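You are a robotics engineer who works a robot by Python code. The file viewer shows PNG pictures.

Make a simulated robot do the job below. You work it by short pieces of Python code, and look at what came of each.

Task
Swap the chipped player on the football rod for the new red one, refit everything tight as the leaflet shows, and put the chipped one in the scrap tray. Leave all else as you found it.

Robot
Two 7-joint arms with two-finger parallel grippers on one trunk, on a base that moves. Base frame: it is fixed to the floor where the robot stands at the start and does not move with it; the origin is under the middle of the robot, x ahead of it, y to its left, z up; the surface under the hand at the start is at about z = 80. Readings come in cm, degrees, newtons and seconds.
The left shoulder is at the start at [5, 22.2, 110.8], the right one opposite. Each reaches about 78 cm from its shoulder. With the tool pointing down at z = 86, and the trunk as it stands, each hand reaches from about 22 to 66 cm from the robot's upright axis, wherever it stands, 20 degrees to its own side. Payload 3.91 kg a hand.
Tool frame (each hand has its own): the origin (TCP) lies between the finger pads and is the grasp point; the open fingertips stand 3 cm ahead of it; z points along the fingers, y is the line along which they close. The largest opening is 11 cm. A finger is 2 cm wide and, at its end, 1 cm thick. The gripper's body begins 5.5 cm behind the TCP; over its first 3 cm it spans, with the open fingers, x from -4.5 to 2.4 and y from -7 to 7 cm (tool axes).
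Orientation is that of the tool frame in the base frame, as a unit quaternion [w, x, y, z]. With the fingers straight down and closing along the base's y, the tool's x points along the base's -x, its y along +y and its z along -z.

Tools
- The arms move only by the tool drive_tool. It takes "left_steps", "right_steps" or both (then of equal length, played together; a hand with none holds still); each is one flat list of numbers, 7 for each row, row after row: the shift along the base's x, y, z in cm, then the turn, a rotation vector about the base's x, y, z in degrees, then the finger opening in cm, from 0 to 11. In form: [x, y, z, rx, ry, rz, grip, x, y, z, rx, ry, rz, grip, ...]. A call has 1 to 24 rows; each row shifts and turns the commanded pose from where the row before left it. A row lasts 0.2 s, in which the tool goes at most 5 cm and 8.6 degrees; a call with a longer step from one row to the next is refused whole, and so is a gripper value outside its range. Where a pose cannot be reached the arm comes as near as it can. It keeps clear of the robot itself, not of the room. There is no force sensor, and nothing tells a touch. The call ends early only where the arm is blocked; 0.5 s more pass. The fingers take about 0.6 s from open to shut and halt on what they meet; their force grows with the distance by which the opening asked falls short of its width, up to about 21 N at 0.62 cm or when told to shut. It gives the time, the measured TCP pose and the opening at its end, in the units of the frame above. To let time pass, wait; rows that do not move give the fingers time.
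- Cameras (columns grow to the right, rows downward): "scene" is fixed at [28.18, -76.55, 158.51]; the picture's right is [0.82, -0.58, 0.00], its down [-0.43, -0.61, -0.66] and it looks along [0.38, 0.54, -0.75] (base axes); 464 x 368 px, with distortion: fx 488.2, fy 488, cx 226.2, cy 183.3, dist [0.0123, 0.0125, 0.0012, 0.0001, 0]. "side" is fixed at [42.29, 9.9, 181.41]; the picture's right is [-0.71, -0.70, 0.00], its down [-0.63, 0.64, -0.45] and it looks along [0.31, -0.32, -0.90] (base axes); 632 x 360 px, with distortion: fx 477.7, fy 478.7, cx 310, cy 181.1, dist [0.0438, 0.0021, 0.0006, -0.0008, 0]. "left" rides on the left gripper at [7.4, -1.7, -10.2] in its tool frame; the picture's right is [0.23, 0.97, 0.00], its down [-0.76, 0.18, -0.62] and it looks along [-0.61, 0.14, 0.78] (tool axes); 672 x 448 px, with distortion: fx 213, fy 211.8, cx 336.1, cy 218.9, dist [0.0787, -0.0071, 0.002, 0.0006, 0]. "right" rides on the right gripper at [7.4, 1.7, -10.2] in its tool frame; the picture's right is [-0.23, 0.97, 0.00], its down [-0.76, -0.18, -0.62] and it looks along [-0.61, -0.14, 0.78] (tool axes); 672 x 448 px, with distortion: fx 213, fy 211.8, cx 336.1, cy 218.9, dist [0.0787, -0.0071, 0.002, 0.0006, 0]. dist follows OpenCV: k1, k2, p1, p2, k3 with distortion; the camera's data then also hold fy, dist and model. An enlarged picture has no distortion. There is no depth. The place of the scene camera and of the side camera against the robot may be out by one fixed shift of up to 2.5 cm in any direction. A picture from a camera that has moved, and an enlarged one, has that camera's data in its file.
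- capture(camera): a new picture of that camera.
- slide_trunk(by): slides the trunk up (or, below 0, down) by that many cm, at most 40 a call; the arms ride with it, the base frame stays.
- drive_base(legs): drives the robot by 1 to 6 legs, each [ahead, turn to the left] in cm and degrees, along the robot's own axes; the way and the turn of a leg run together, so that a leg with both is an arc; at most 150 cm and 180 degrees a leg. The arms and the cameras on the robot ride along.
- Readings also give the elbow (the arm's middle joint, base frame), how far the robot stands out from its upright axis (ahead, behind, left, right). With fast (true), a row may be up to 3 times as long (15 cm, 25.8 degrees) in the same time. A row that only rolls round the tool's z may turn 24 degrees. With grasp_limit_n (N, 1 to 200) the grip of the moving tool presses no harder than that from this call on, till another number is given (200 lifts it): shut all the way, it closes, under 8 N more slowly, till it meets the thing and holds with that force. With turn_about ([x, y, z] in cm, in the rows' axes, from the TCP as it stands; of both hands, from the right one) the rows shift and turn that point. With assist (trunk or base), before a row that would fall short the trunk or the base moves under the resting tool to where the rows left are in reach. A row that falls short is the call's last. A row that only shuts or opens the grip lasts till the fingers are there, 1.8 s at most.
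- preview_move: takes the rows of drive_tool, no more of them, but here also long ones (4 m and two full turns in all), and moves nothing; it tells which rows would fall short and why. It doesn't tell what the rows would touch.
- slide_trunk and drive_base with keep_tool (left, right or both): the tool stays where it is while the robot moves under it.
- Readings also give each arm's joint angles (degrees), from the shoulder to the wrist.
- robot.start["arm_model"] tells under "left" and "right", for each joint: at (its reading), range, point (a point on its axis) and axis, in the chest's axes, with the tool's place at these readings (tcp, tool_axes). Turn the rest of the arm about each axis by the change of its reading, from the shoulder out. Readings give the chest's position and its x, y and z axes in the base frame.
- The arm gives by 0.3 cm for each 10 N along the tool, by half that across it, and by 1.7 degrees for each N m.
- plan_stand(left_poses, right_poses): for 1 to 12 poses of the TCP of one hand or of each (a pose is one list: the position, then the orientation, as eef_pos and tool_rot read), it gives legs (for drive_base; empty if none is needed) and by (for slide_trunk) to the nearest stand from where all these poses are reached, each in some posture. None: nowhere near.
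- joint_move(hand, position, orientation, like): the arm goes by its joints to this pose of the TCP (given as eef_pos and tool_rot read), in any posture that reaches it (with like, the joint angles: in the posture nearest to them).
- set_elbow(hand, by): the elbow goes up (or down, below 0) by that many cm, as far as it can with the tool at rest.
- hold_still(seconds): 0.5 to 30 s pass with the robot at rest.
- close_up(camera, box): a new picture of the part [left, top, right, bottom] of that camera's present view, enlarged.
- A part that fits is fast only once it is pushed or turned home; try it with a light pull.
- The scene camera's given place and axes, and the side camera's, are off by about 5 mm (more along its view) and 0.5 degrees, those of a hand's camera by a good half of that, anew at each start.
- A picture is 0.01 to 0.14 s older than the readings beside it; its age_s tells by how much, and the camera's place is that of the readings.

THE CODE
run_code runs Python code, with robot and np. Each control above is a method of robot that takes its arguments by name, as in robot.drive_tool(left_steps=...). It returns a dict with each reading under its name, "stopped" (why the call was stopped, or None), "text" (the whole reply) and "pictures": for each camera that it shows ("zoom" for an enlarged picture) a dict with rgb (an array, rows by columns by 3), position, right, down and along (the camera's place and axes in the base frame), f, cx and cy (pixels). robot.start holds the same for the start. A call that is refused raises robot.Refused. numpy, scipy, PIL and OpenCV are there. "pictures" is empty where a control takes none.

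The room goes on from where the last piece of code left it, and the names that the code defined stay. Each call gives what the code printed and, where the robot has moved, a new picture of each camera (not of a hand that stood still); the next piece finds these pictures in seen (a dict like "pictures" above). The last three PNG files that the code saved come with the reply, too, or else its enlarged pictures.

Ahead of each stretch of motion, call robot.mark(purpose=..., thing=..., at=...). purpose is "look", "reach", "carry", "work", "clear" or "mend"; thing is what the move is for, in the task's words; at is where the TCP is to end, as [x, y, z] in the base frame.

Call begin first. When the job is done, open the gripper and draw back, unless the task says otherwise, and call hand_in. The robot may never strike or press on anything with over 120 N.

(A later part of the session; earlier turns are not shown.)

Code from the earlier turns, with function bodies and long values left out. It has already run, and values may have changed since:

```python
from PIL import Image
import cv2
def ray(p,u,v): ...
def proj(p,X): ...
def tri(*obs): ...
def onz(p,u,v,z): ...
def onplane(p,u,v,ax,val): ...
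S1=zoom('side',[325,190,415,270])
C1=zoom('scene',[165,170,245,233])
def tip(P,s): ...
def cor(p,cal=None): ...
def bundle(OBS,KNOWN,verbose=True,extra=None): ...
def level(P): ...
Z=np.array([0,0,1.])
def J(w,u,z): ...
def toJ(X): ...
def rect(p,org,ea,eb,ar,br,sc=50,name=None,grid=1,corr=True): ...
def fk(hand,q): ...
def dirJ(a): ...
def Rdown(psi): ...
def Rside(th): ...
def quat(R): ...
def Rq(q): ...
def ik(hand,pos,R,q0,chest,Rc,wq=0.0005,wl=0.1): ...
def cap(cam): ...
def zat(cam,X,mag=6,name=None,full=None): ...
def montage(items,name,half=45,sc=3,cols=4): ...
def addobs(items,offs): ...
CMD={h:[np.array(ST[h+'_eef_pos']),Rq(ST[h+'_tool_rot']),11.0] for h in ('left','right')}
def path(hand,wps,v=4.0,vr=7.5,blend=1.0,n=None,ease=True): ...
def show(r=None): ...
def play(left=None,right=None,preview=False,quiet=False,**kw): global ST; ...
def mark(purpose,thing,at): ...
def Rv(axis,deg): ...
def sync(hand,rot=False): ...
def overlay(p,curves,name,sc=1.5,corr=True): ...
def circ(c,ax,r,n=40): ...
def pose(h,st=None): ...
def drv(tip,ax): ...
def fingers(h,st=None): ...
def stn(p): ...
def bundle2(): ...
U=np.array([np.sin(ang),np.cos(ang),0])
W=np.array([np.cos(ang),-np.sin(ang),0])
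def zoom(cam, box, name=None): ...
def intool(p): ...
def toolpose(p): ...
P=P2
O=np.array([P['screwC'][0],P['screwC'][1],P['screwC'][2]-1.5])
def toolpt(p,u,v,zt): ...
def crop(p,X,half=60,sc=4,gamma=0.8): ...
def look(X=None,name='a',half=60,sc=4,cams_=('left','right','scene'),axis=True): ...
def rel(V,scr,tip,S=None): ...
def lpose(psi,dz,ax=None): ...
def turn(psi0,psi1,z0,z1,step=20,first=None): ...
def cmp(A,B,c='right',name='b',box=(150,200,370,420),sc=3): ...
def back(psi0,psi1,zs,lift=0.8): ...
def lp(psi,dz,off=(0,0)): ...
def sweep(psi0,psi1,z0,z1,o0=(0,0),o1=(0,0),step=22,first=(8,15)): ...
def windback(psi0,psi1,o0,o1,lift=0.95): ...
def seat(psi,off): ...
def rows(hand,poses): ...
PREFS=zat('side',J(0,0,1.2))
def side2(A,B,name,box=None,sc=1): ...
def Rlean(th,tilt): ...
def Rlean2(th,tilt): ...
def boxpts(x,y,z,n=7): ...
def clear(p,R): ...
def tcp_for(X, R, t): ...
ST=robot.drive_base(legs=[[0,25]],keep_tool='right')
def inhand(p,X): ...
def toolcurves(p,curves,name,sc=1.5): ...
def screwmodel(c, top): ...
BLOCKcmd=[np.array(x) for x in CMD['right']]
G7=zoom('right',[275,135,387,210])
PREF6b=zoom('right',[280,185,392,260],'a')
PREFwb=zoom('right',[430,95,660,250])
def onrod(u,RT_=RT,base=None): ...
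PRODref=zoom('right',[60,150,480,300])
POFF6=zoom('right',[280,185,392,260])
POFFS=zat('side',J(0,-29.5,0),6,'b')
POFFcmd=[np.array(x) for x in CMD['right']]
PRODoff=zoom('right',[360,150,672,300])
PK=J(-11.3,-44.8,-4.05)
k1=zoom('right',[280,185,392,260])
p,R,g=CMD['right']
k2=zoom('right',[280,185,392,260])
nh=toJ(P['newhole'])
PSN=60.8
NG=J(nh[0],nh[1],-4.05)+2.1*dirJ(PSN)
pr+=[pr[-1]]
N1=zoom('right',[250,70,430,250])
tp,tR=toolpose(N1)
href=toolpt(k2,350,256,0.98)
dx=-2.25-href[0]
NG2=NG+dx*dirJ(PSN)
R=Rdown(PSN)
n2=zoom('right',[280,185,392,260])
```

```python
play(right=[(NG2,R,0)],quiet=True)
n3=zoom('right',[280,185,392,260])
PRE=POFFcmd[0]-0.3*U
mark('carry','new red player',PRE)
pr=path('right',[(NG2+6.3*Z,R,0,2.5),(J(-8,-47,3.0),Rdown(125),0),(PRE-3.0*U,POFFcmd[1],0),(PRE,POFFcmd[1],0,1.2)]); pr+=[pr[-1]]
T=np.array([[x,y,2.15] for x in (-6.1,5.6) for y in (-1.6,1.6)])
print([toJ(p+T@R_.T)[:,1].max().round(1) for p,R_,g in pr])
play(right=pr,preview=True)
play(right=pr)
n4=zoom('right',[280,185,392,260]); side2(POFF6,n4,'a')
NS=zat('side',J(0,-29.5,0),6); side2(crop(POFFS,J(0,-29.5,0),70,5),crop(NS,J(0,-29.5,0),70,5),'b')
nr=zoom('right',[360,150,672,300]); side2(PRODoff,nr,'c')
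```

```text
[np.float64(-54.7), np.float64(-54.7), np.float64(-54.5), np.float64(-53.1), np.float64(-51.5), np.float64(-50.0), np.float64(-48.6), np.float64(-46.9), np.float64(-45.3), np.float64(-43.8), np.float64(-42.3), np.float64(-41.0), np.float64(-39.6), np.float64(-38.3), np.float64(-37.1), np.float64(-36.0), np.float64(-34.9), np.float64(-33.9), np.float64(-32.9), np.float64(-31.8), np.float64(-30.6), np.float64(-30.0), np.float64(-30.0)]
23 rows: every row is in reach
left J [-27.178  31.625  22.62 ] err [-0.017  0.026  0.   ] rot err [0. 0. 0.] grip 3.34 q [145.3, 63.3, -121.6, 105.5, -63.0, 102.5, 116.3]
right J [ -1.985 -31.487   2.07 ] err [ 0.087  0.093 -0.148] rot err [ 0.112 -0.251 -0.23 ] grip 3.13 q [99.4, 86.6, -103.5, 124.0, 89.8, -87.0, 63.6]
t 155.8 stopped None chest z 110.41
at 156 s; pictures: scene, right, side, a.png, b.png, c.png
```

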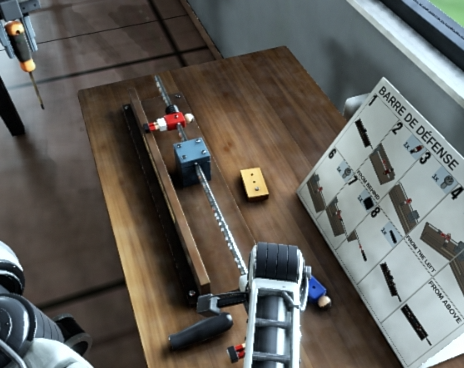

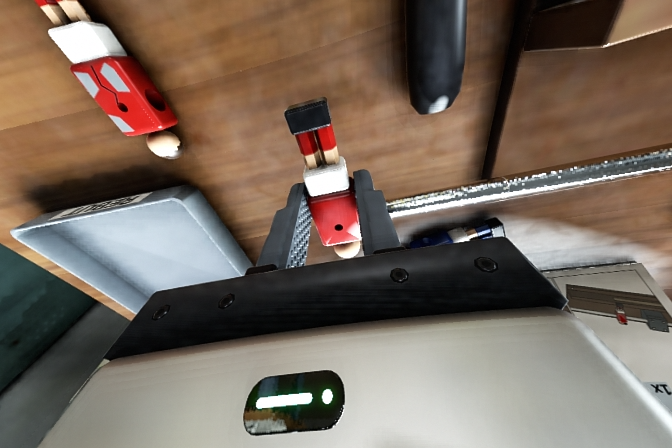

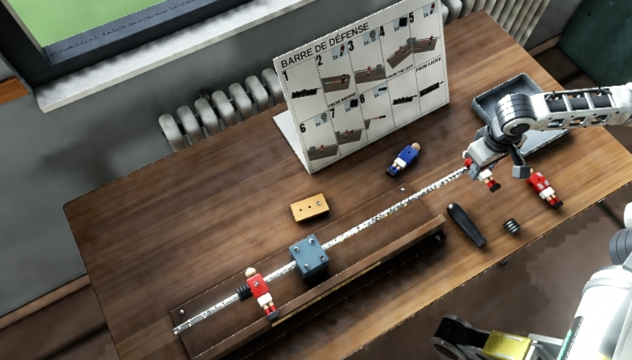

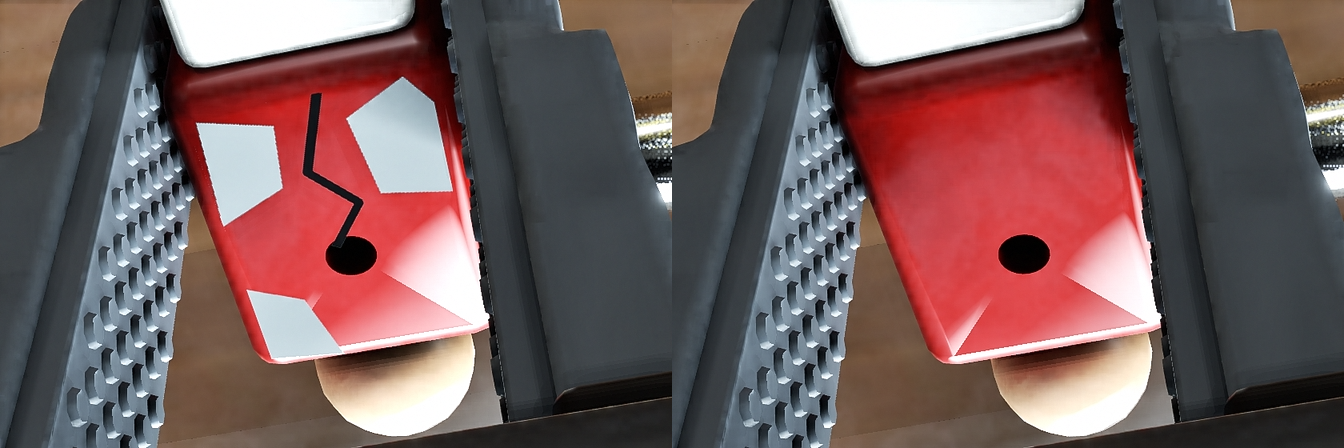

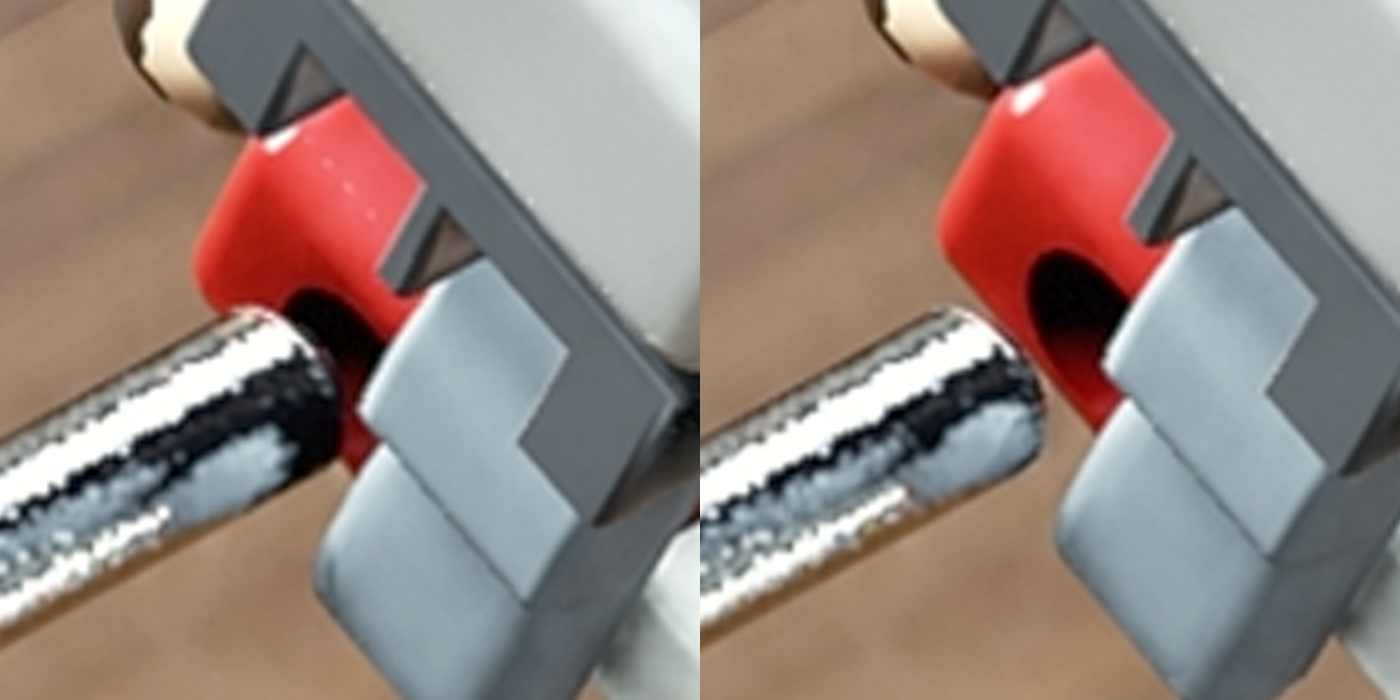

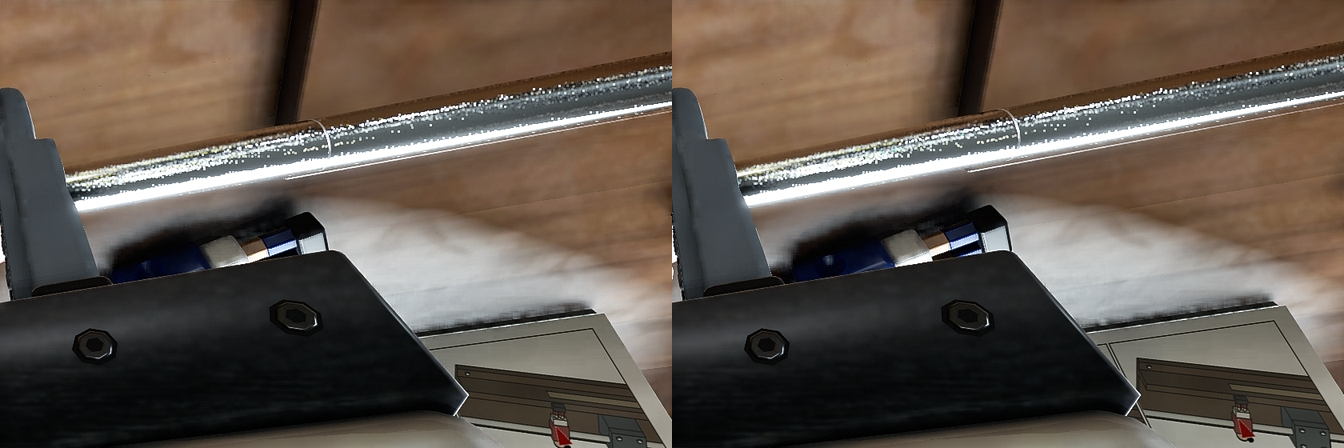

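```python
ey,ex=np.array([0,1.,0]),np.array([1.,0,0])
ims=[np.array(rect(intool(p_),np.array([0,0,2.15]),ey,ex,(2,8),(0.5,-4.5),80,grid=.5)) for p_ in (PRODref,PRODoff,nr)]
Image.fromarray(np.hstack(ims)).save('a.png')
ims=[np.array(rect(p_,O,U,W,(-27,-32.5),(2.5,-2.5),110,grid=.5)) for p_ in (POFFS,NS)]
Image.fromarray(np.hstack(ims)).save('b.png')
```

```text
at 156 s; pictures: a.png, b.png
```

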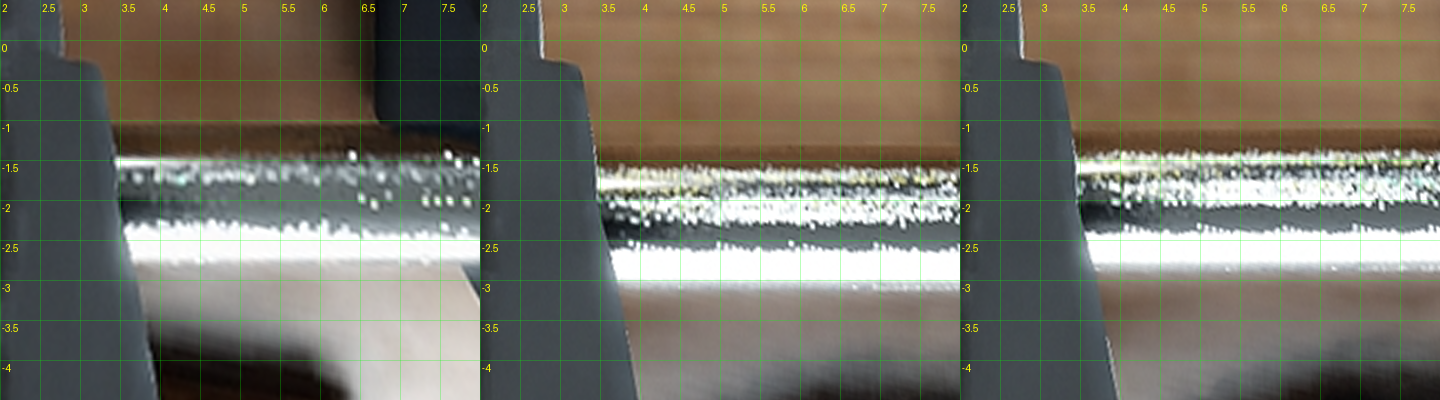

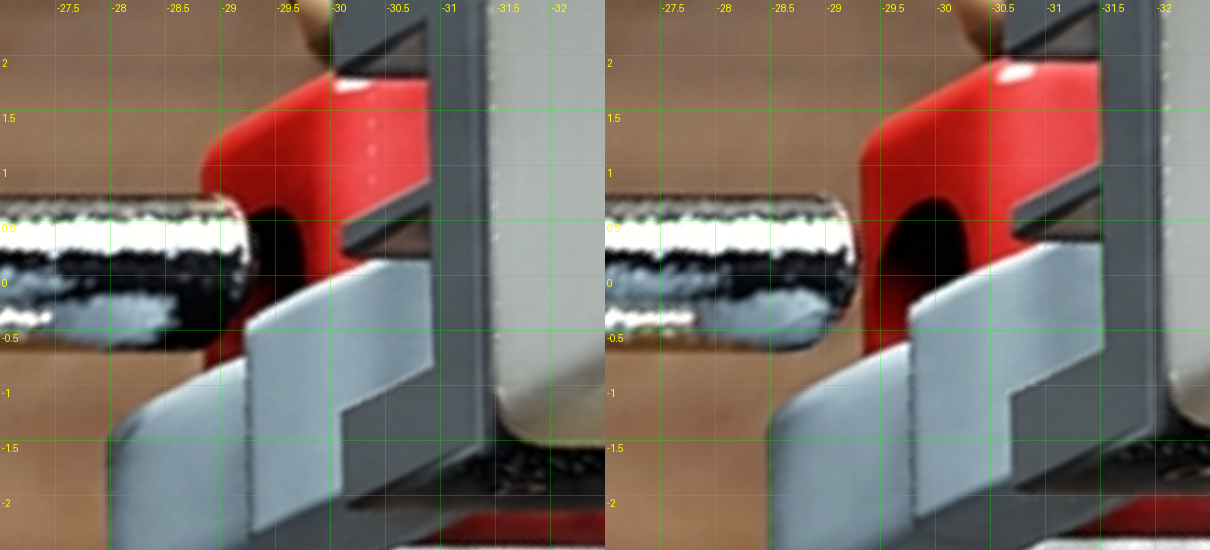

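```python
mark('work','new red player',onrod(0)[0])
p,R,g=CMD['right']; d=0.06*W+0.03*Z
play(right=[(p+d+u*U,R,0) for u in (0.25,0.6,0.9,1.2,1.6,2.2,3.0)])
n5=zoom('right',[280,185,392,260]); side2(n4,n5,'a')
NS=zat('side',J(0,-28.5,0),6,'b')
```

```text
left J [-27.202  31.598  22.61 ] err [-0.041 -0.001 -0.01 ] rot err [0. 0. 0.] grip 3.34 q [144.9, 63.6, -121.9, 106.1, -63.4, 102.0, 116.5]
right J [ -1.869 -28.608   2.18 ] err [ 0.143 -0.028 -0.068] rot err [ 0.125 -0.365 -0.344] grip 3.13 q [98.2, 80.8, -103.5, 123.6, 89.8, -85.3, 69.0]
t 157.7 stopped None chest z 110.82
at 158 s; pictures: scene, right, side, a.png, b.png
```

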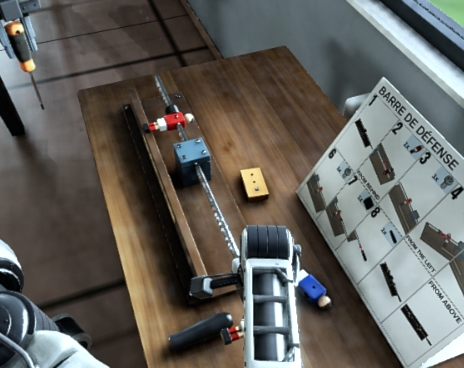

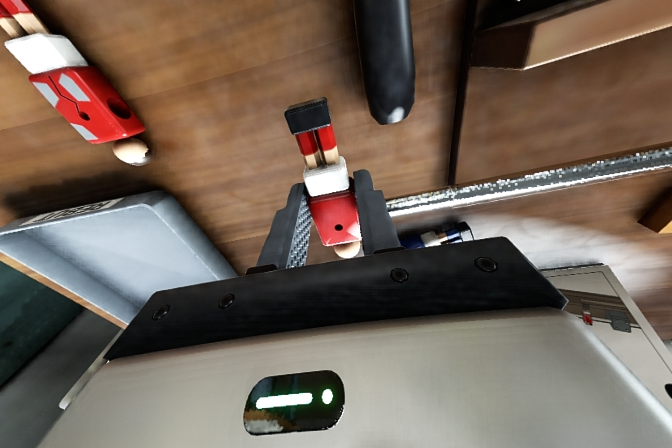

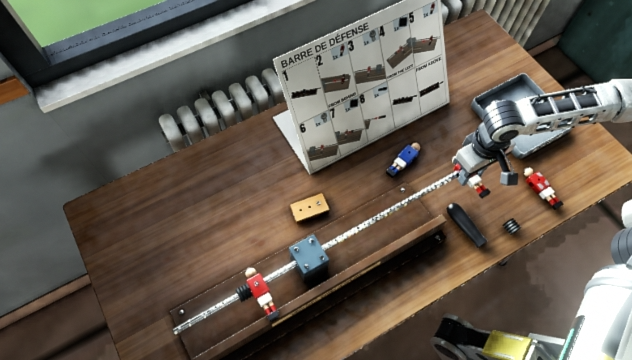

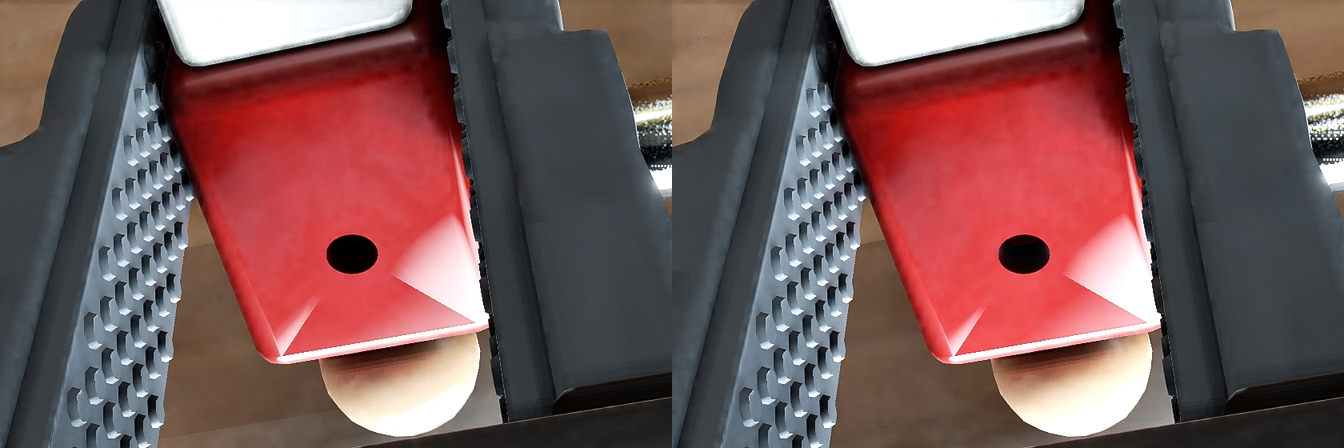

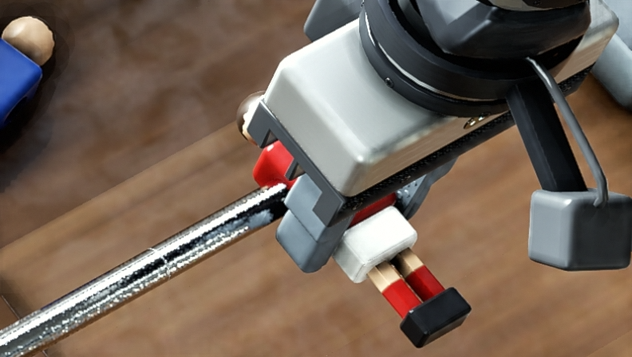

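```python
def onr(u,t,dd=d): 
    p_,R_=onrod(u,Rv(U,t)); return (p_+dd,R_,0)
pr=path('right',[onr(-23,3.5)+(1.8,),onr(-14,3.5)+(2.2,),onr(-2.0,1.5,0.5*d)+(2.4,),onr(-0.05,0.0,0*d)+(0.8,)]); pr+=[pr[-1]]
play(right=pr)
n6=zoom('right',[280,185,392,260]); nw=zoom('right',[430,95,660,250]); side2(PREF6b,n6,'a'); side2(PREFwb,nw,'b'); 
aC=zat('scene',J(0,0,1.2)); aS=zat('side',J(0,0,1.2)); side2(PREFS,aS,'c')
def shift(A,B,box):
    g=lambda p:cv2.cvtColor(np.ascontiguousarray(p['rgb']),cv2.COLOR_RGB2GRAY).astype('f4')
    a=g(A)[box[1]:box[3],box[0]:box[2]]; m=25; b=g(B)[box[1]-m:box[3]+m,box[0]-m:box[2]+m]
    r=cv2.matchTemplate(b,a,cv2.TM_CCOEFF_NORMED); y,x=np.unravel_index(r.argmax(),r.shape); return x-m,y-m,round(float(r.max()),2)
print(shift(PREFwb,nw,(200,150,380,290)),shift(PREFwb,nw,(470,120,630,240)),PREFwb['f'])
```

```text
left J [-27.183  31.603  22.64 ] err [-0.022  0.004  0.02 ] rot err [0. 0. 0.] grip 3.34 q [145.3, 63.2, -121.6, 105.4, -62.9, 102.6, 116.3]
right J [-1.981 -0.17   2.13 ] err [ 0.169 -0.04  -0.02 ] rot err [ 0.    -0.    -0.228] grip 3.13 q [97.1, 24.0, -102.7, 91.5, 96.4, -80.2, 92.5]
t 161.3 stopped None chest z 110.43
(np.int64(5), np.int64(-1), 0.97) (np.int64(9), np.int64(-2), 0.92) 631.2
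at 161 s; pictures: scene, right, side, a.png, b.png, c.png
```

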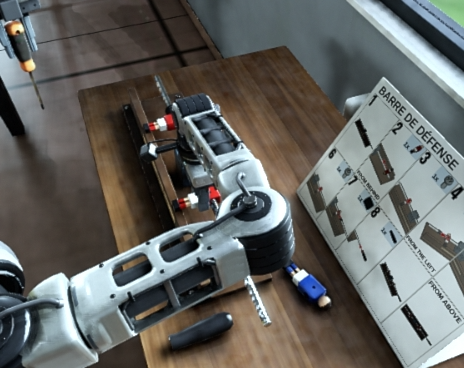

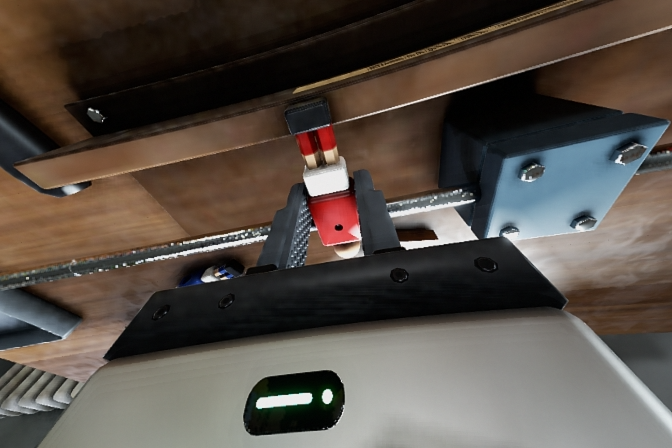

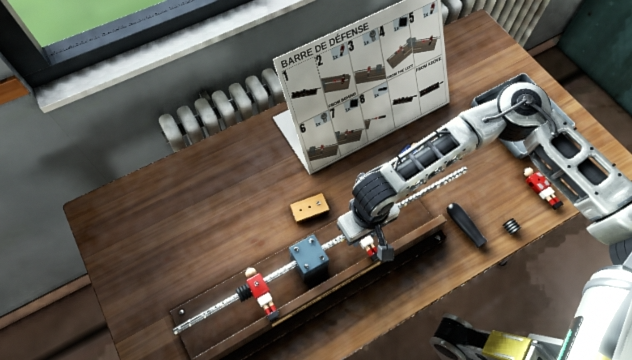

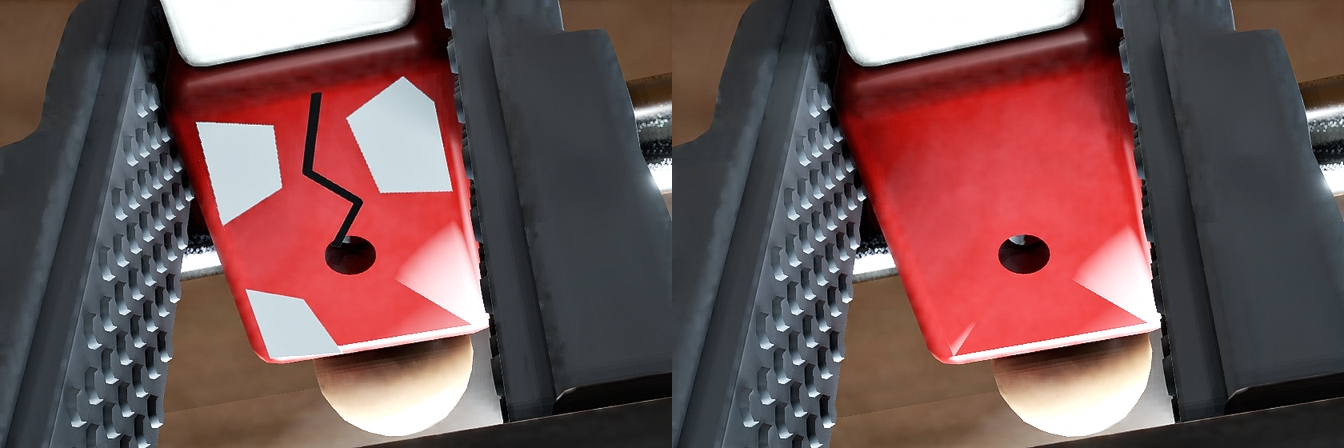

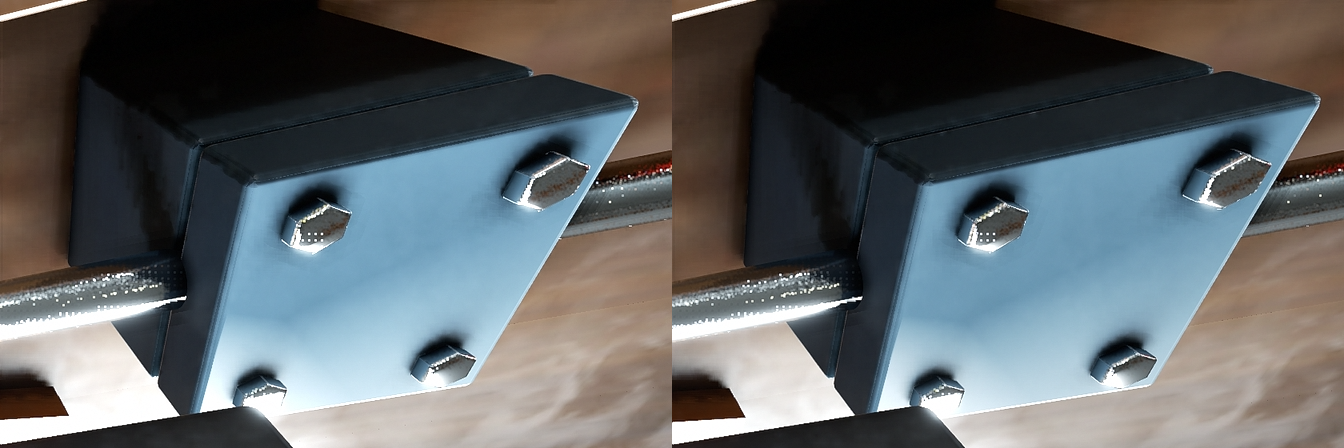

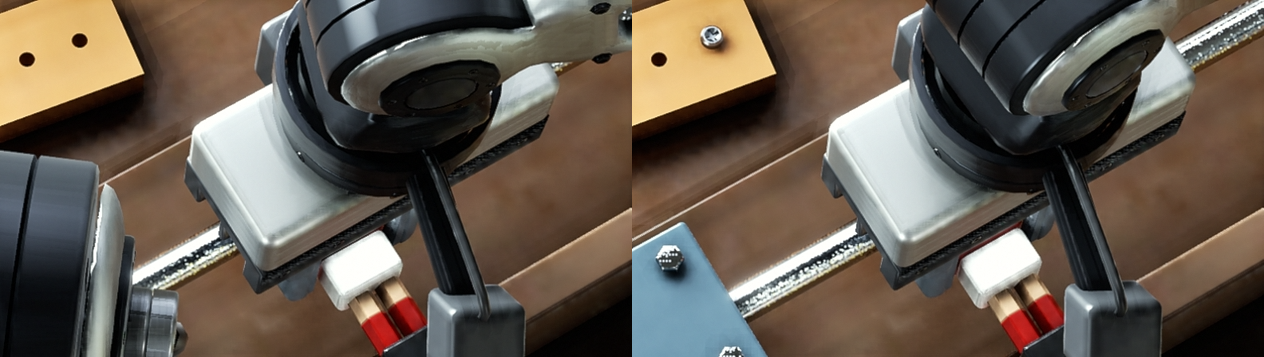

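```python
cS=zoom('side',[325,190,415,270]); cC=zoom('scene',[165,170,245,233])
A=[np.array(rect(p_,J(0,0,1.0),U,W,(2.5,-2.5),(2.5,-8),70,grid=.5)) for p_ in (S1,cS,C1,cC)]
Image.fromarray(np.hstack(A)).save('a.png')
```

```text
at 161 s; pictures: a.png
```

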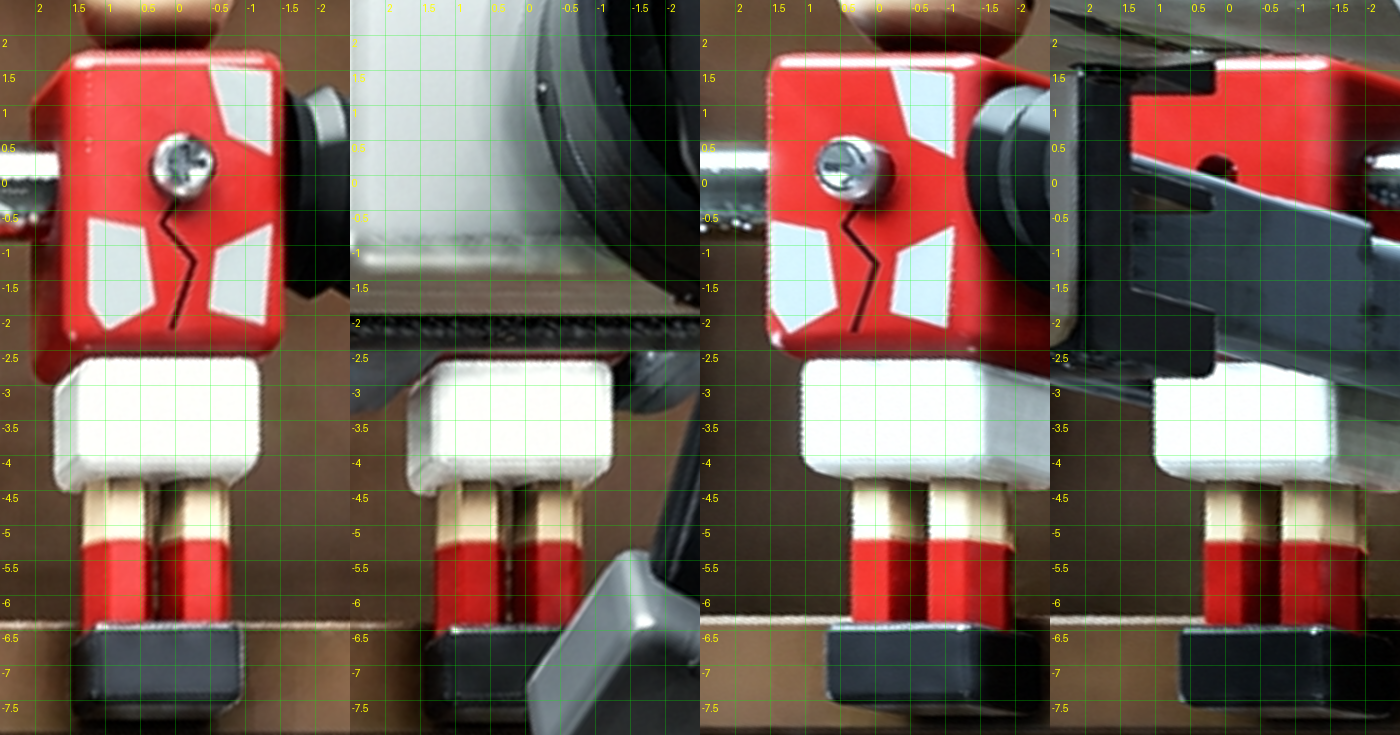

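```python
p,R,g=CMD['right']; p=p+0.03*U
mark('clear','new red player',p+4*Z)
play(right=[(p,R,0),(p,R,3.4),(p,R,4.6)],quiet=True)
BP=BLOCKcmd[0]
mark('reach','screw',BP)
pr=path('right',[(p+4.0*Z,R,4.6,1.8),(J(9.8,2.5,5.2),R,2.4,3.5),(BP+2.5*Z,R,2.0,2.5),(BP+0.5*Z,R,2.0,1.2)]); pr+=[pr[-1]]
play(right=pr)
G8=zoom('right',[275,135,387,210]); side2(G7,G8,'a',(220,170,580,420),2); print(toJ(toolpose(G8)[0]))
cS=zoom('side',[325,190,415,270]); cS6=zat('side',J(0,0,1.2))
A=[np.array(rect(p_,J(0,0,1.2),U,W,(2.5,-2.5),(2.5,-3),130,grid=.5)) for p_ in (S1,cS6)]
Image.fromarray(np.hstack(A)).save('b.png')
```

```text
left J [-27.192  31.6    22.64 ] err [-0.032  0.002  0.02 ] rot err [0. 0. 0.] grip 3.34 q [145.6, 62.9, -121.4, 104.9, -62.6, 103.0, 116.2]
right J [11.504  2.785 -2.02 ] err [ 0.211 -0.04   0.03 ] rot err [-0.069 -0.356 -0.228] grip 1.97 q [89.1, 9.0, -103.3, 43.8, 98.9, -80.1, 60.4]
t 165.1 stopped None chest z 110.07
[11.435  2.957 -2.047]
at 165 s; pictures: scene, right, side, a.png, b.png
```

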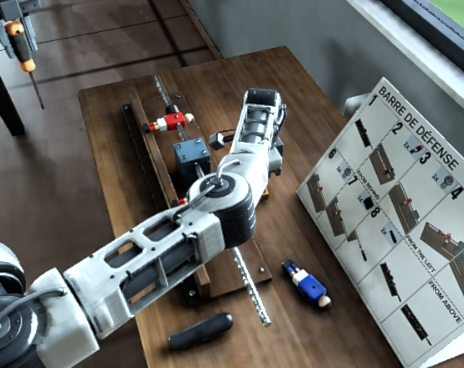

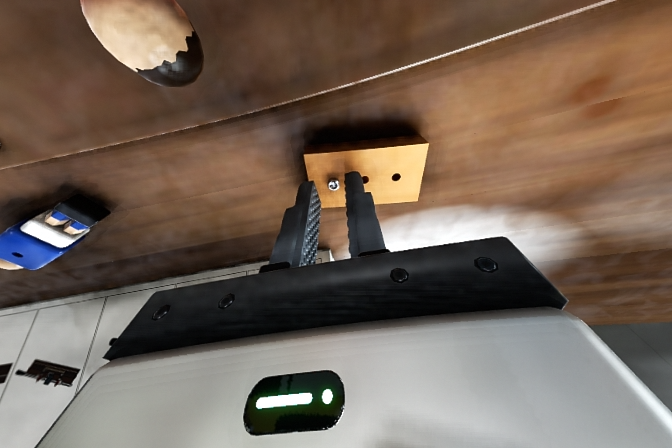

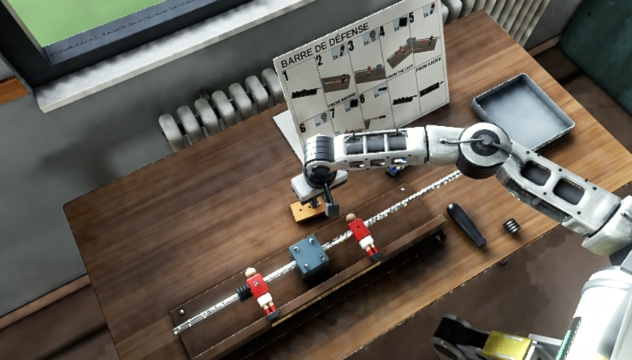

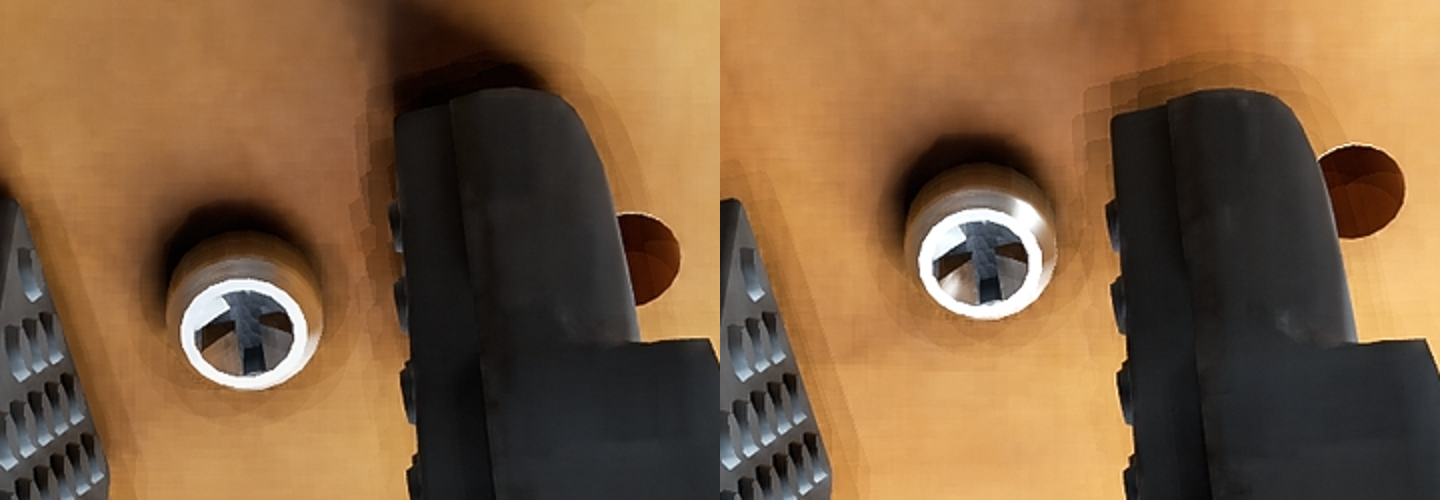

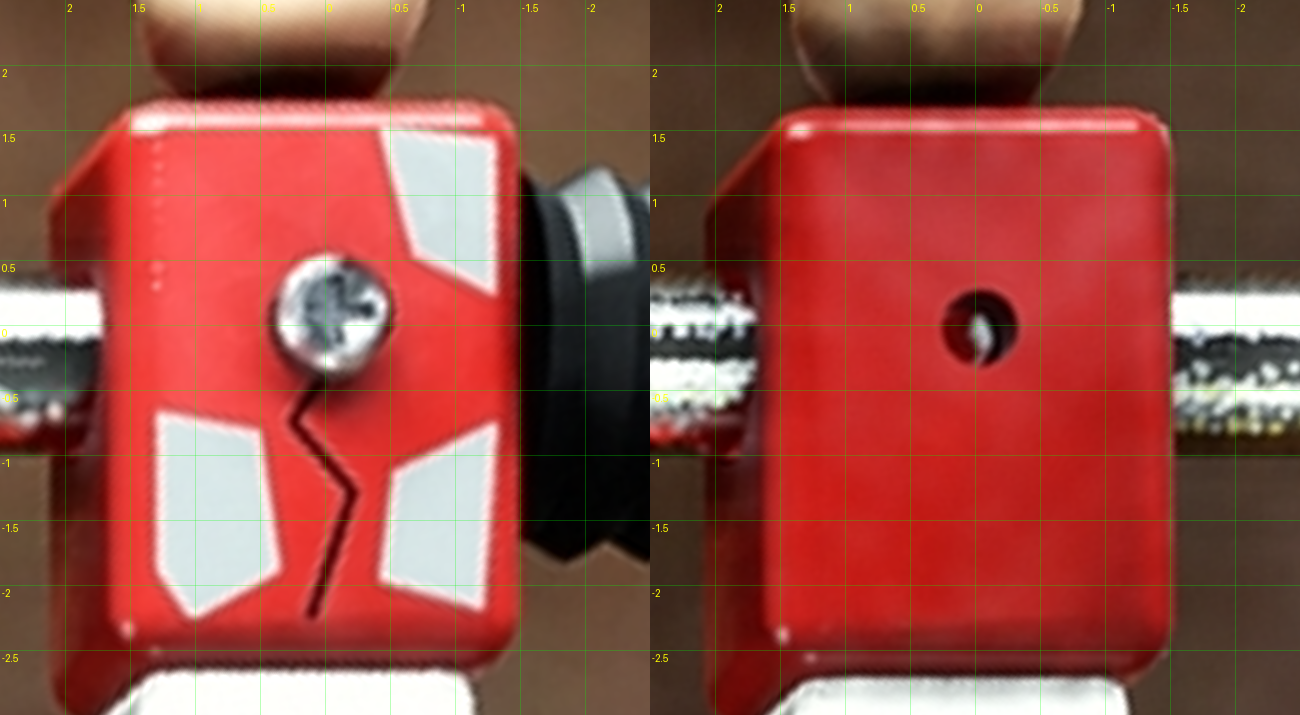

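```python
p,R,g=CMD['right']; d=-0.15*W+0.06*U
play(right=[(p+d-0.25*Z,R,1.8),(p+d-0.5*Z,R,1.6),(p+d-0.57*Z,R,1.6)])
G9=zoom('right',[275,135,387,210]); side2(G7,G9,'a',(220,170,580,420),2); print(toJ(toolpose(G9)[0]))
```

```text
left J [-27.195  31.61   22.63 ] err [-0.034  0.012  0.01 ] rot err [0. 0. 0.] grip 3.34 q [145.6, 62.9, -121.4, 104.9, -62.6, 103.0, 116.2]
right J [11.182  2.864 -2.74 ] err [ 0.039 -0.021 -0.12 ] rot err [-0.197 -0.257 -0.228] grip 1.58 q [88.5, 8.9, -103.3, 43.9, 98.6, -79.6, 60.7]
t 166.1 stopped None chest z 110.07
[11.26   2.868 -2.688]
at 166 s; pictures: scene, right, side, a.png
```

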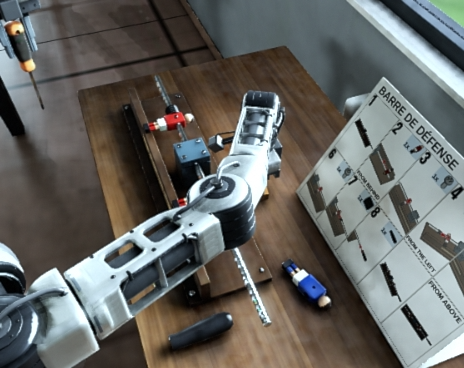

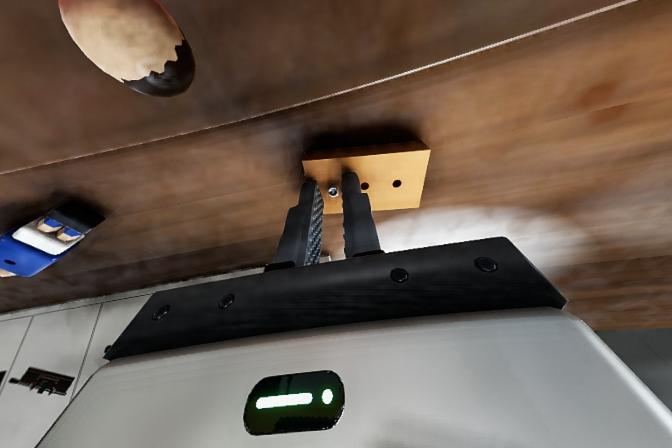

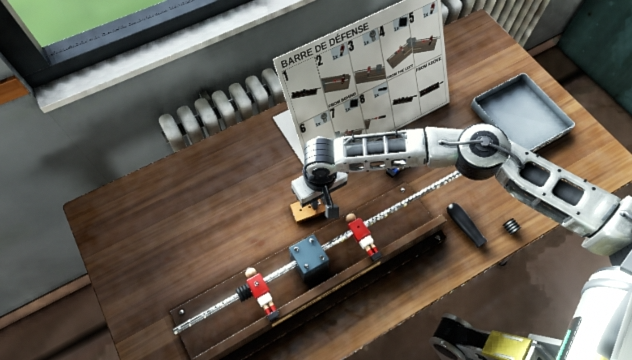

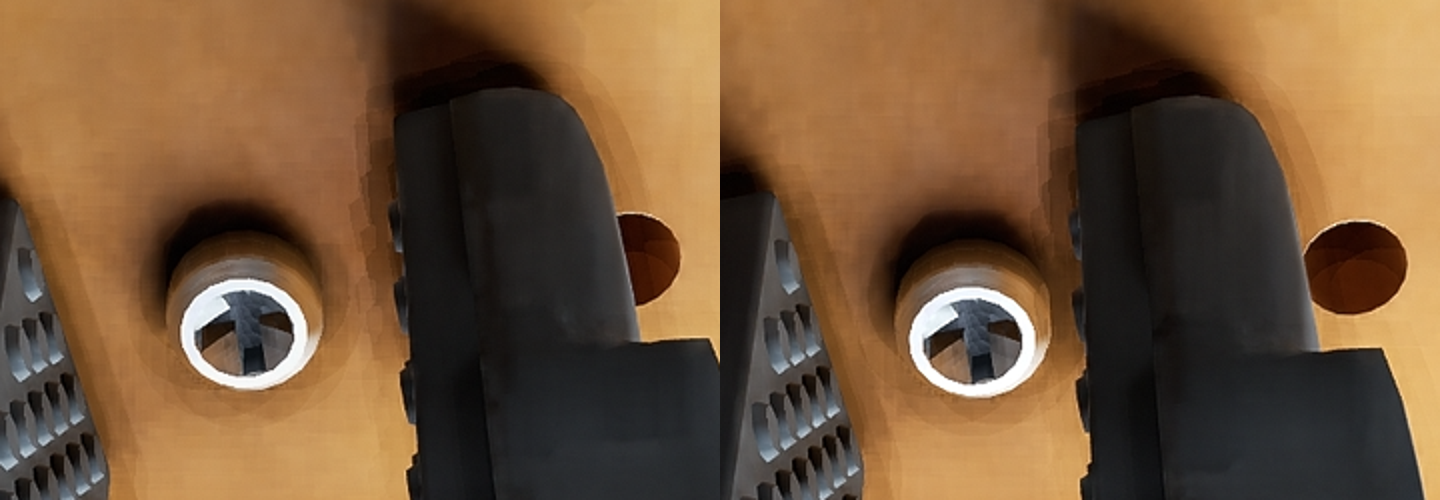

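```python
p,R,g=CMD['right']; p=p+0.04*U
play(right=[(p,R,1.3),(p,R,0)],quiet=True); print(ST['right_grip_width'])
G10=zoom('right',[275,135,387,210])
mark('carry','screw',J(0,0,4.5))
play(right=[(p+0.25*Z,R,0),(p+0.7*Z,R,0),(p+1.3*Z,R,0),(p+1.9*Z,R,0)])
G11=zoom('right',[275,135,387,210]); side2(G10,G11,'a',(220,170,580,420),2)
```

```text
0.76
left J [-27.204  31.607  22.63 ] err [-0.044  0.009  0.01 ] rot err [0. 0. 0.] grip 3.34 q [145.6, 62.9, -121.4, 104.9, -62.6, 103.0, 116.2]
right J [11.144  2.854 -0.73 ] err [ 0.    -0.071 -0.01 ] rot err [-0.069 -0.356 -0.228] grip 0.76 q [90.3, 9.4, -102.4, 45.2, 98.7, -81.5, 61.4]
t 168.0 stopped None chest z 110.07
at 168 s; pictures: scene, right, side, a.png
```

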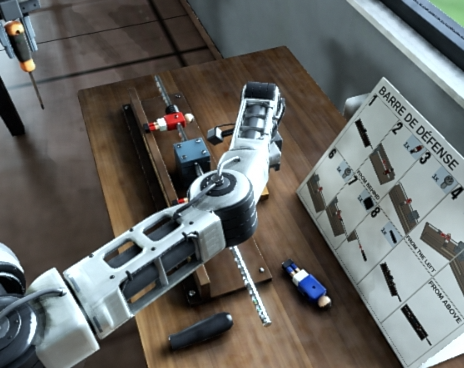

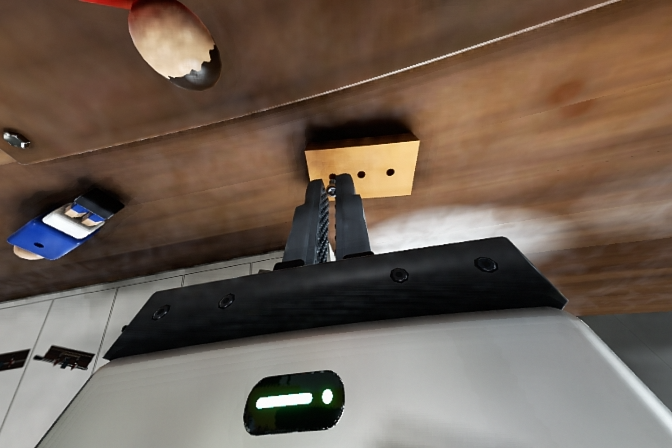

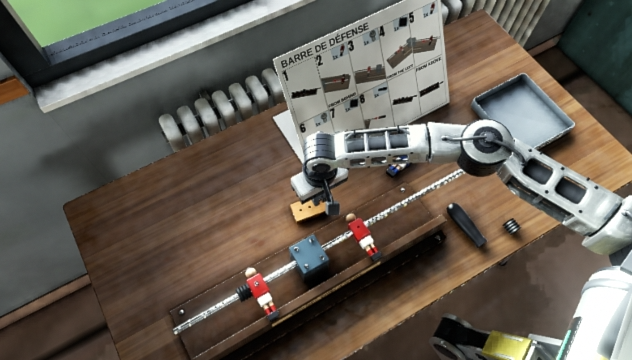

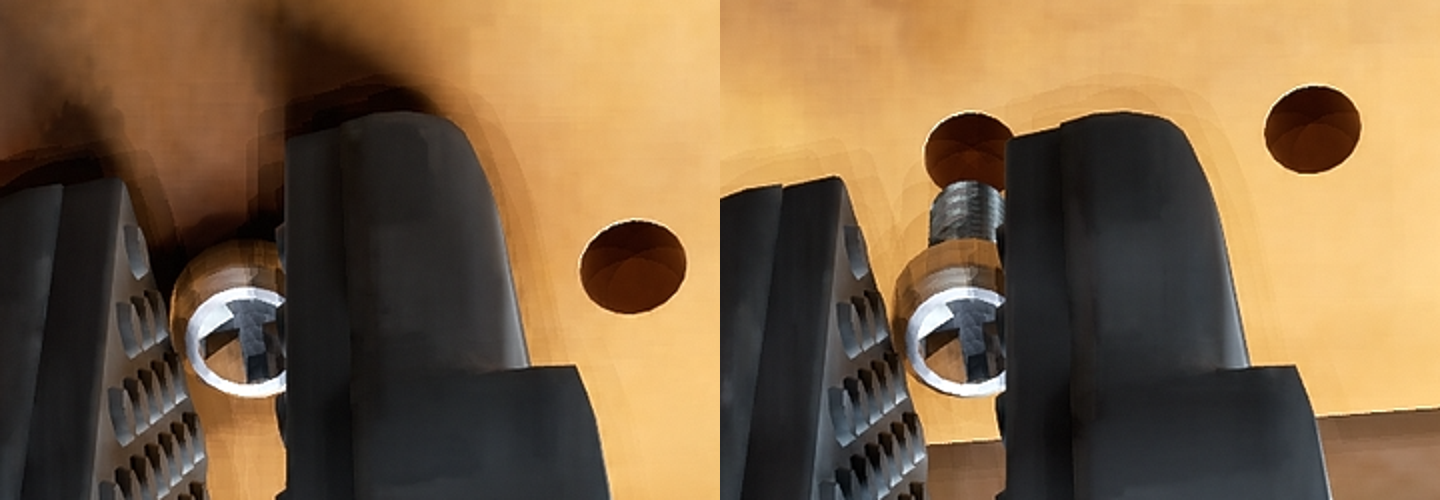

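```python
HV=J(-0.12,-0.02,5.85)
pr=path('right',[(J(10.5,2.7,6.5),R,0,2.5),(J(0.3,0.1,7.2),R,0,3),(HV,R,0,1.0)]); pr+=[pr[-1]]
play(right=pr)
G12=zoom('right',[275,135,387,210]); print(toJ(toolpose(G12)[0]))
toolcurves(G12,[circ(np.array([0,0,4.65]),Z,.3)],'a')
GS=zat('side',J(0,0,1.5)); GC=zat('scene',J(0,0,1.5)); side2(crop(GS,J(0,0,1.7),70,5),crop(GC,J(0,0,1.7),70,5),'b')
```

```text
left J [-27.183  31.603  22.64 ] err [-0.022  0.004  0.02 ] rot err [0. 0. 0.] grip 3.34 q [145.0, 63.5, -121.7, 105.9, -63.3, 102.2, 116.4]
right J [-0.12  0.03  5.69] err [ 0.    0.05 -0.16] rot err [-0.197 -0.257 -0.228] grip 0.78 q [100.1, 23.8, -101.3, 87.5, 99.3, -83.5, 88.4]
t 170.3 stopped None chest z 110.76
[-0.103  0.068  5.898]
at 170 s; pictures: scene, right, side, a.png, b.png
```

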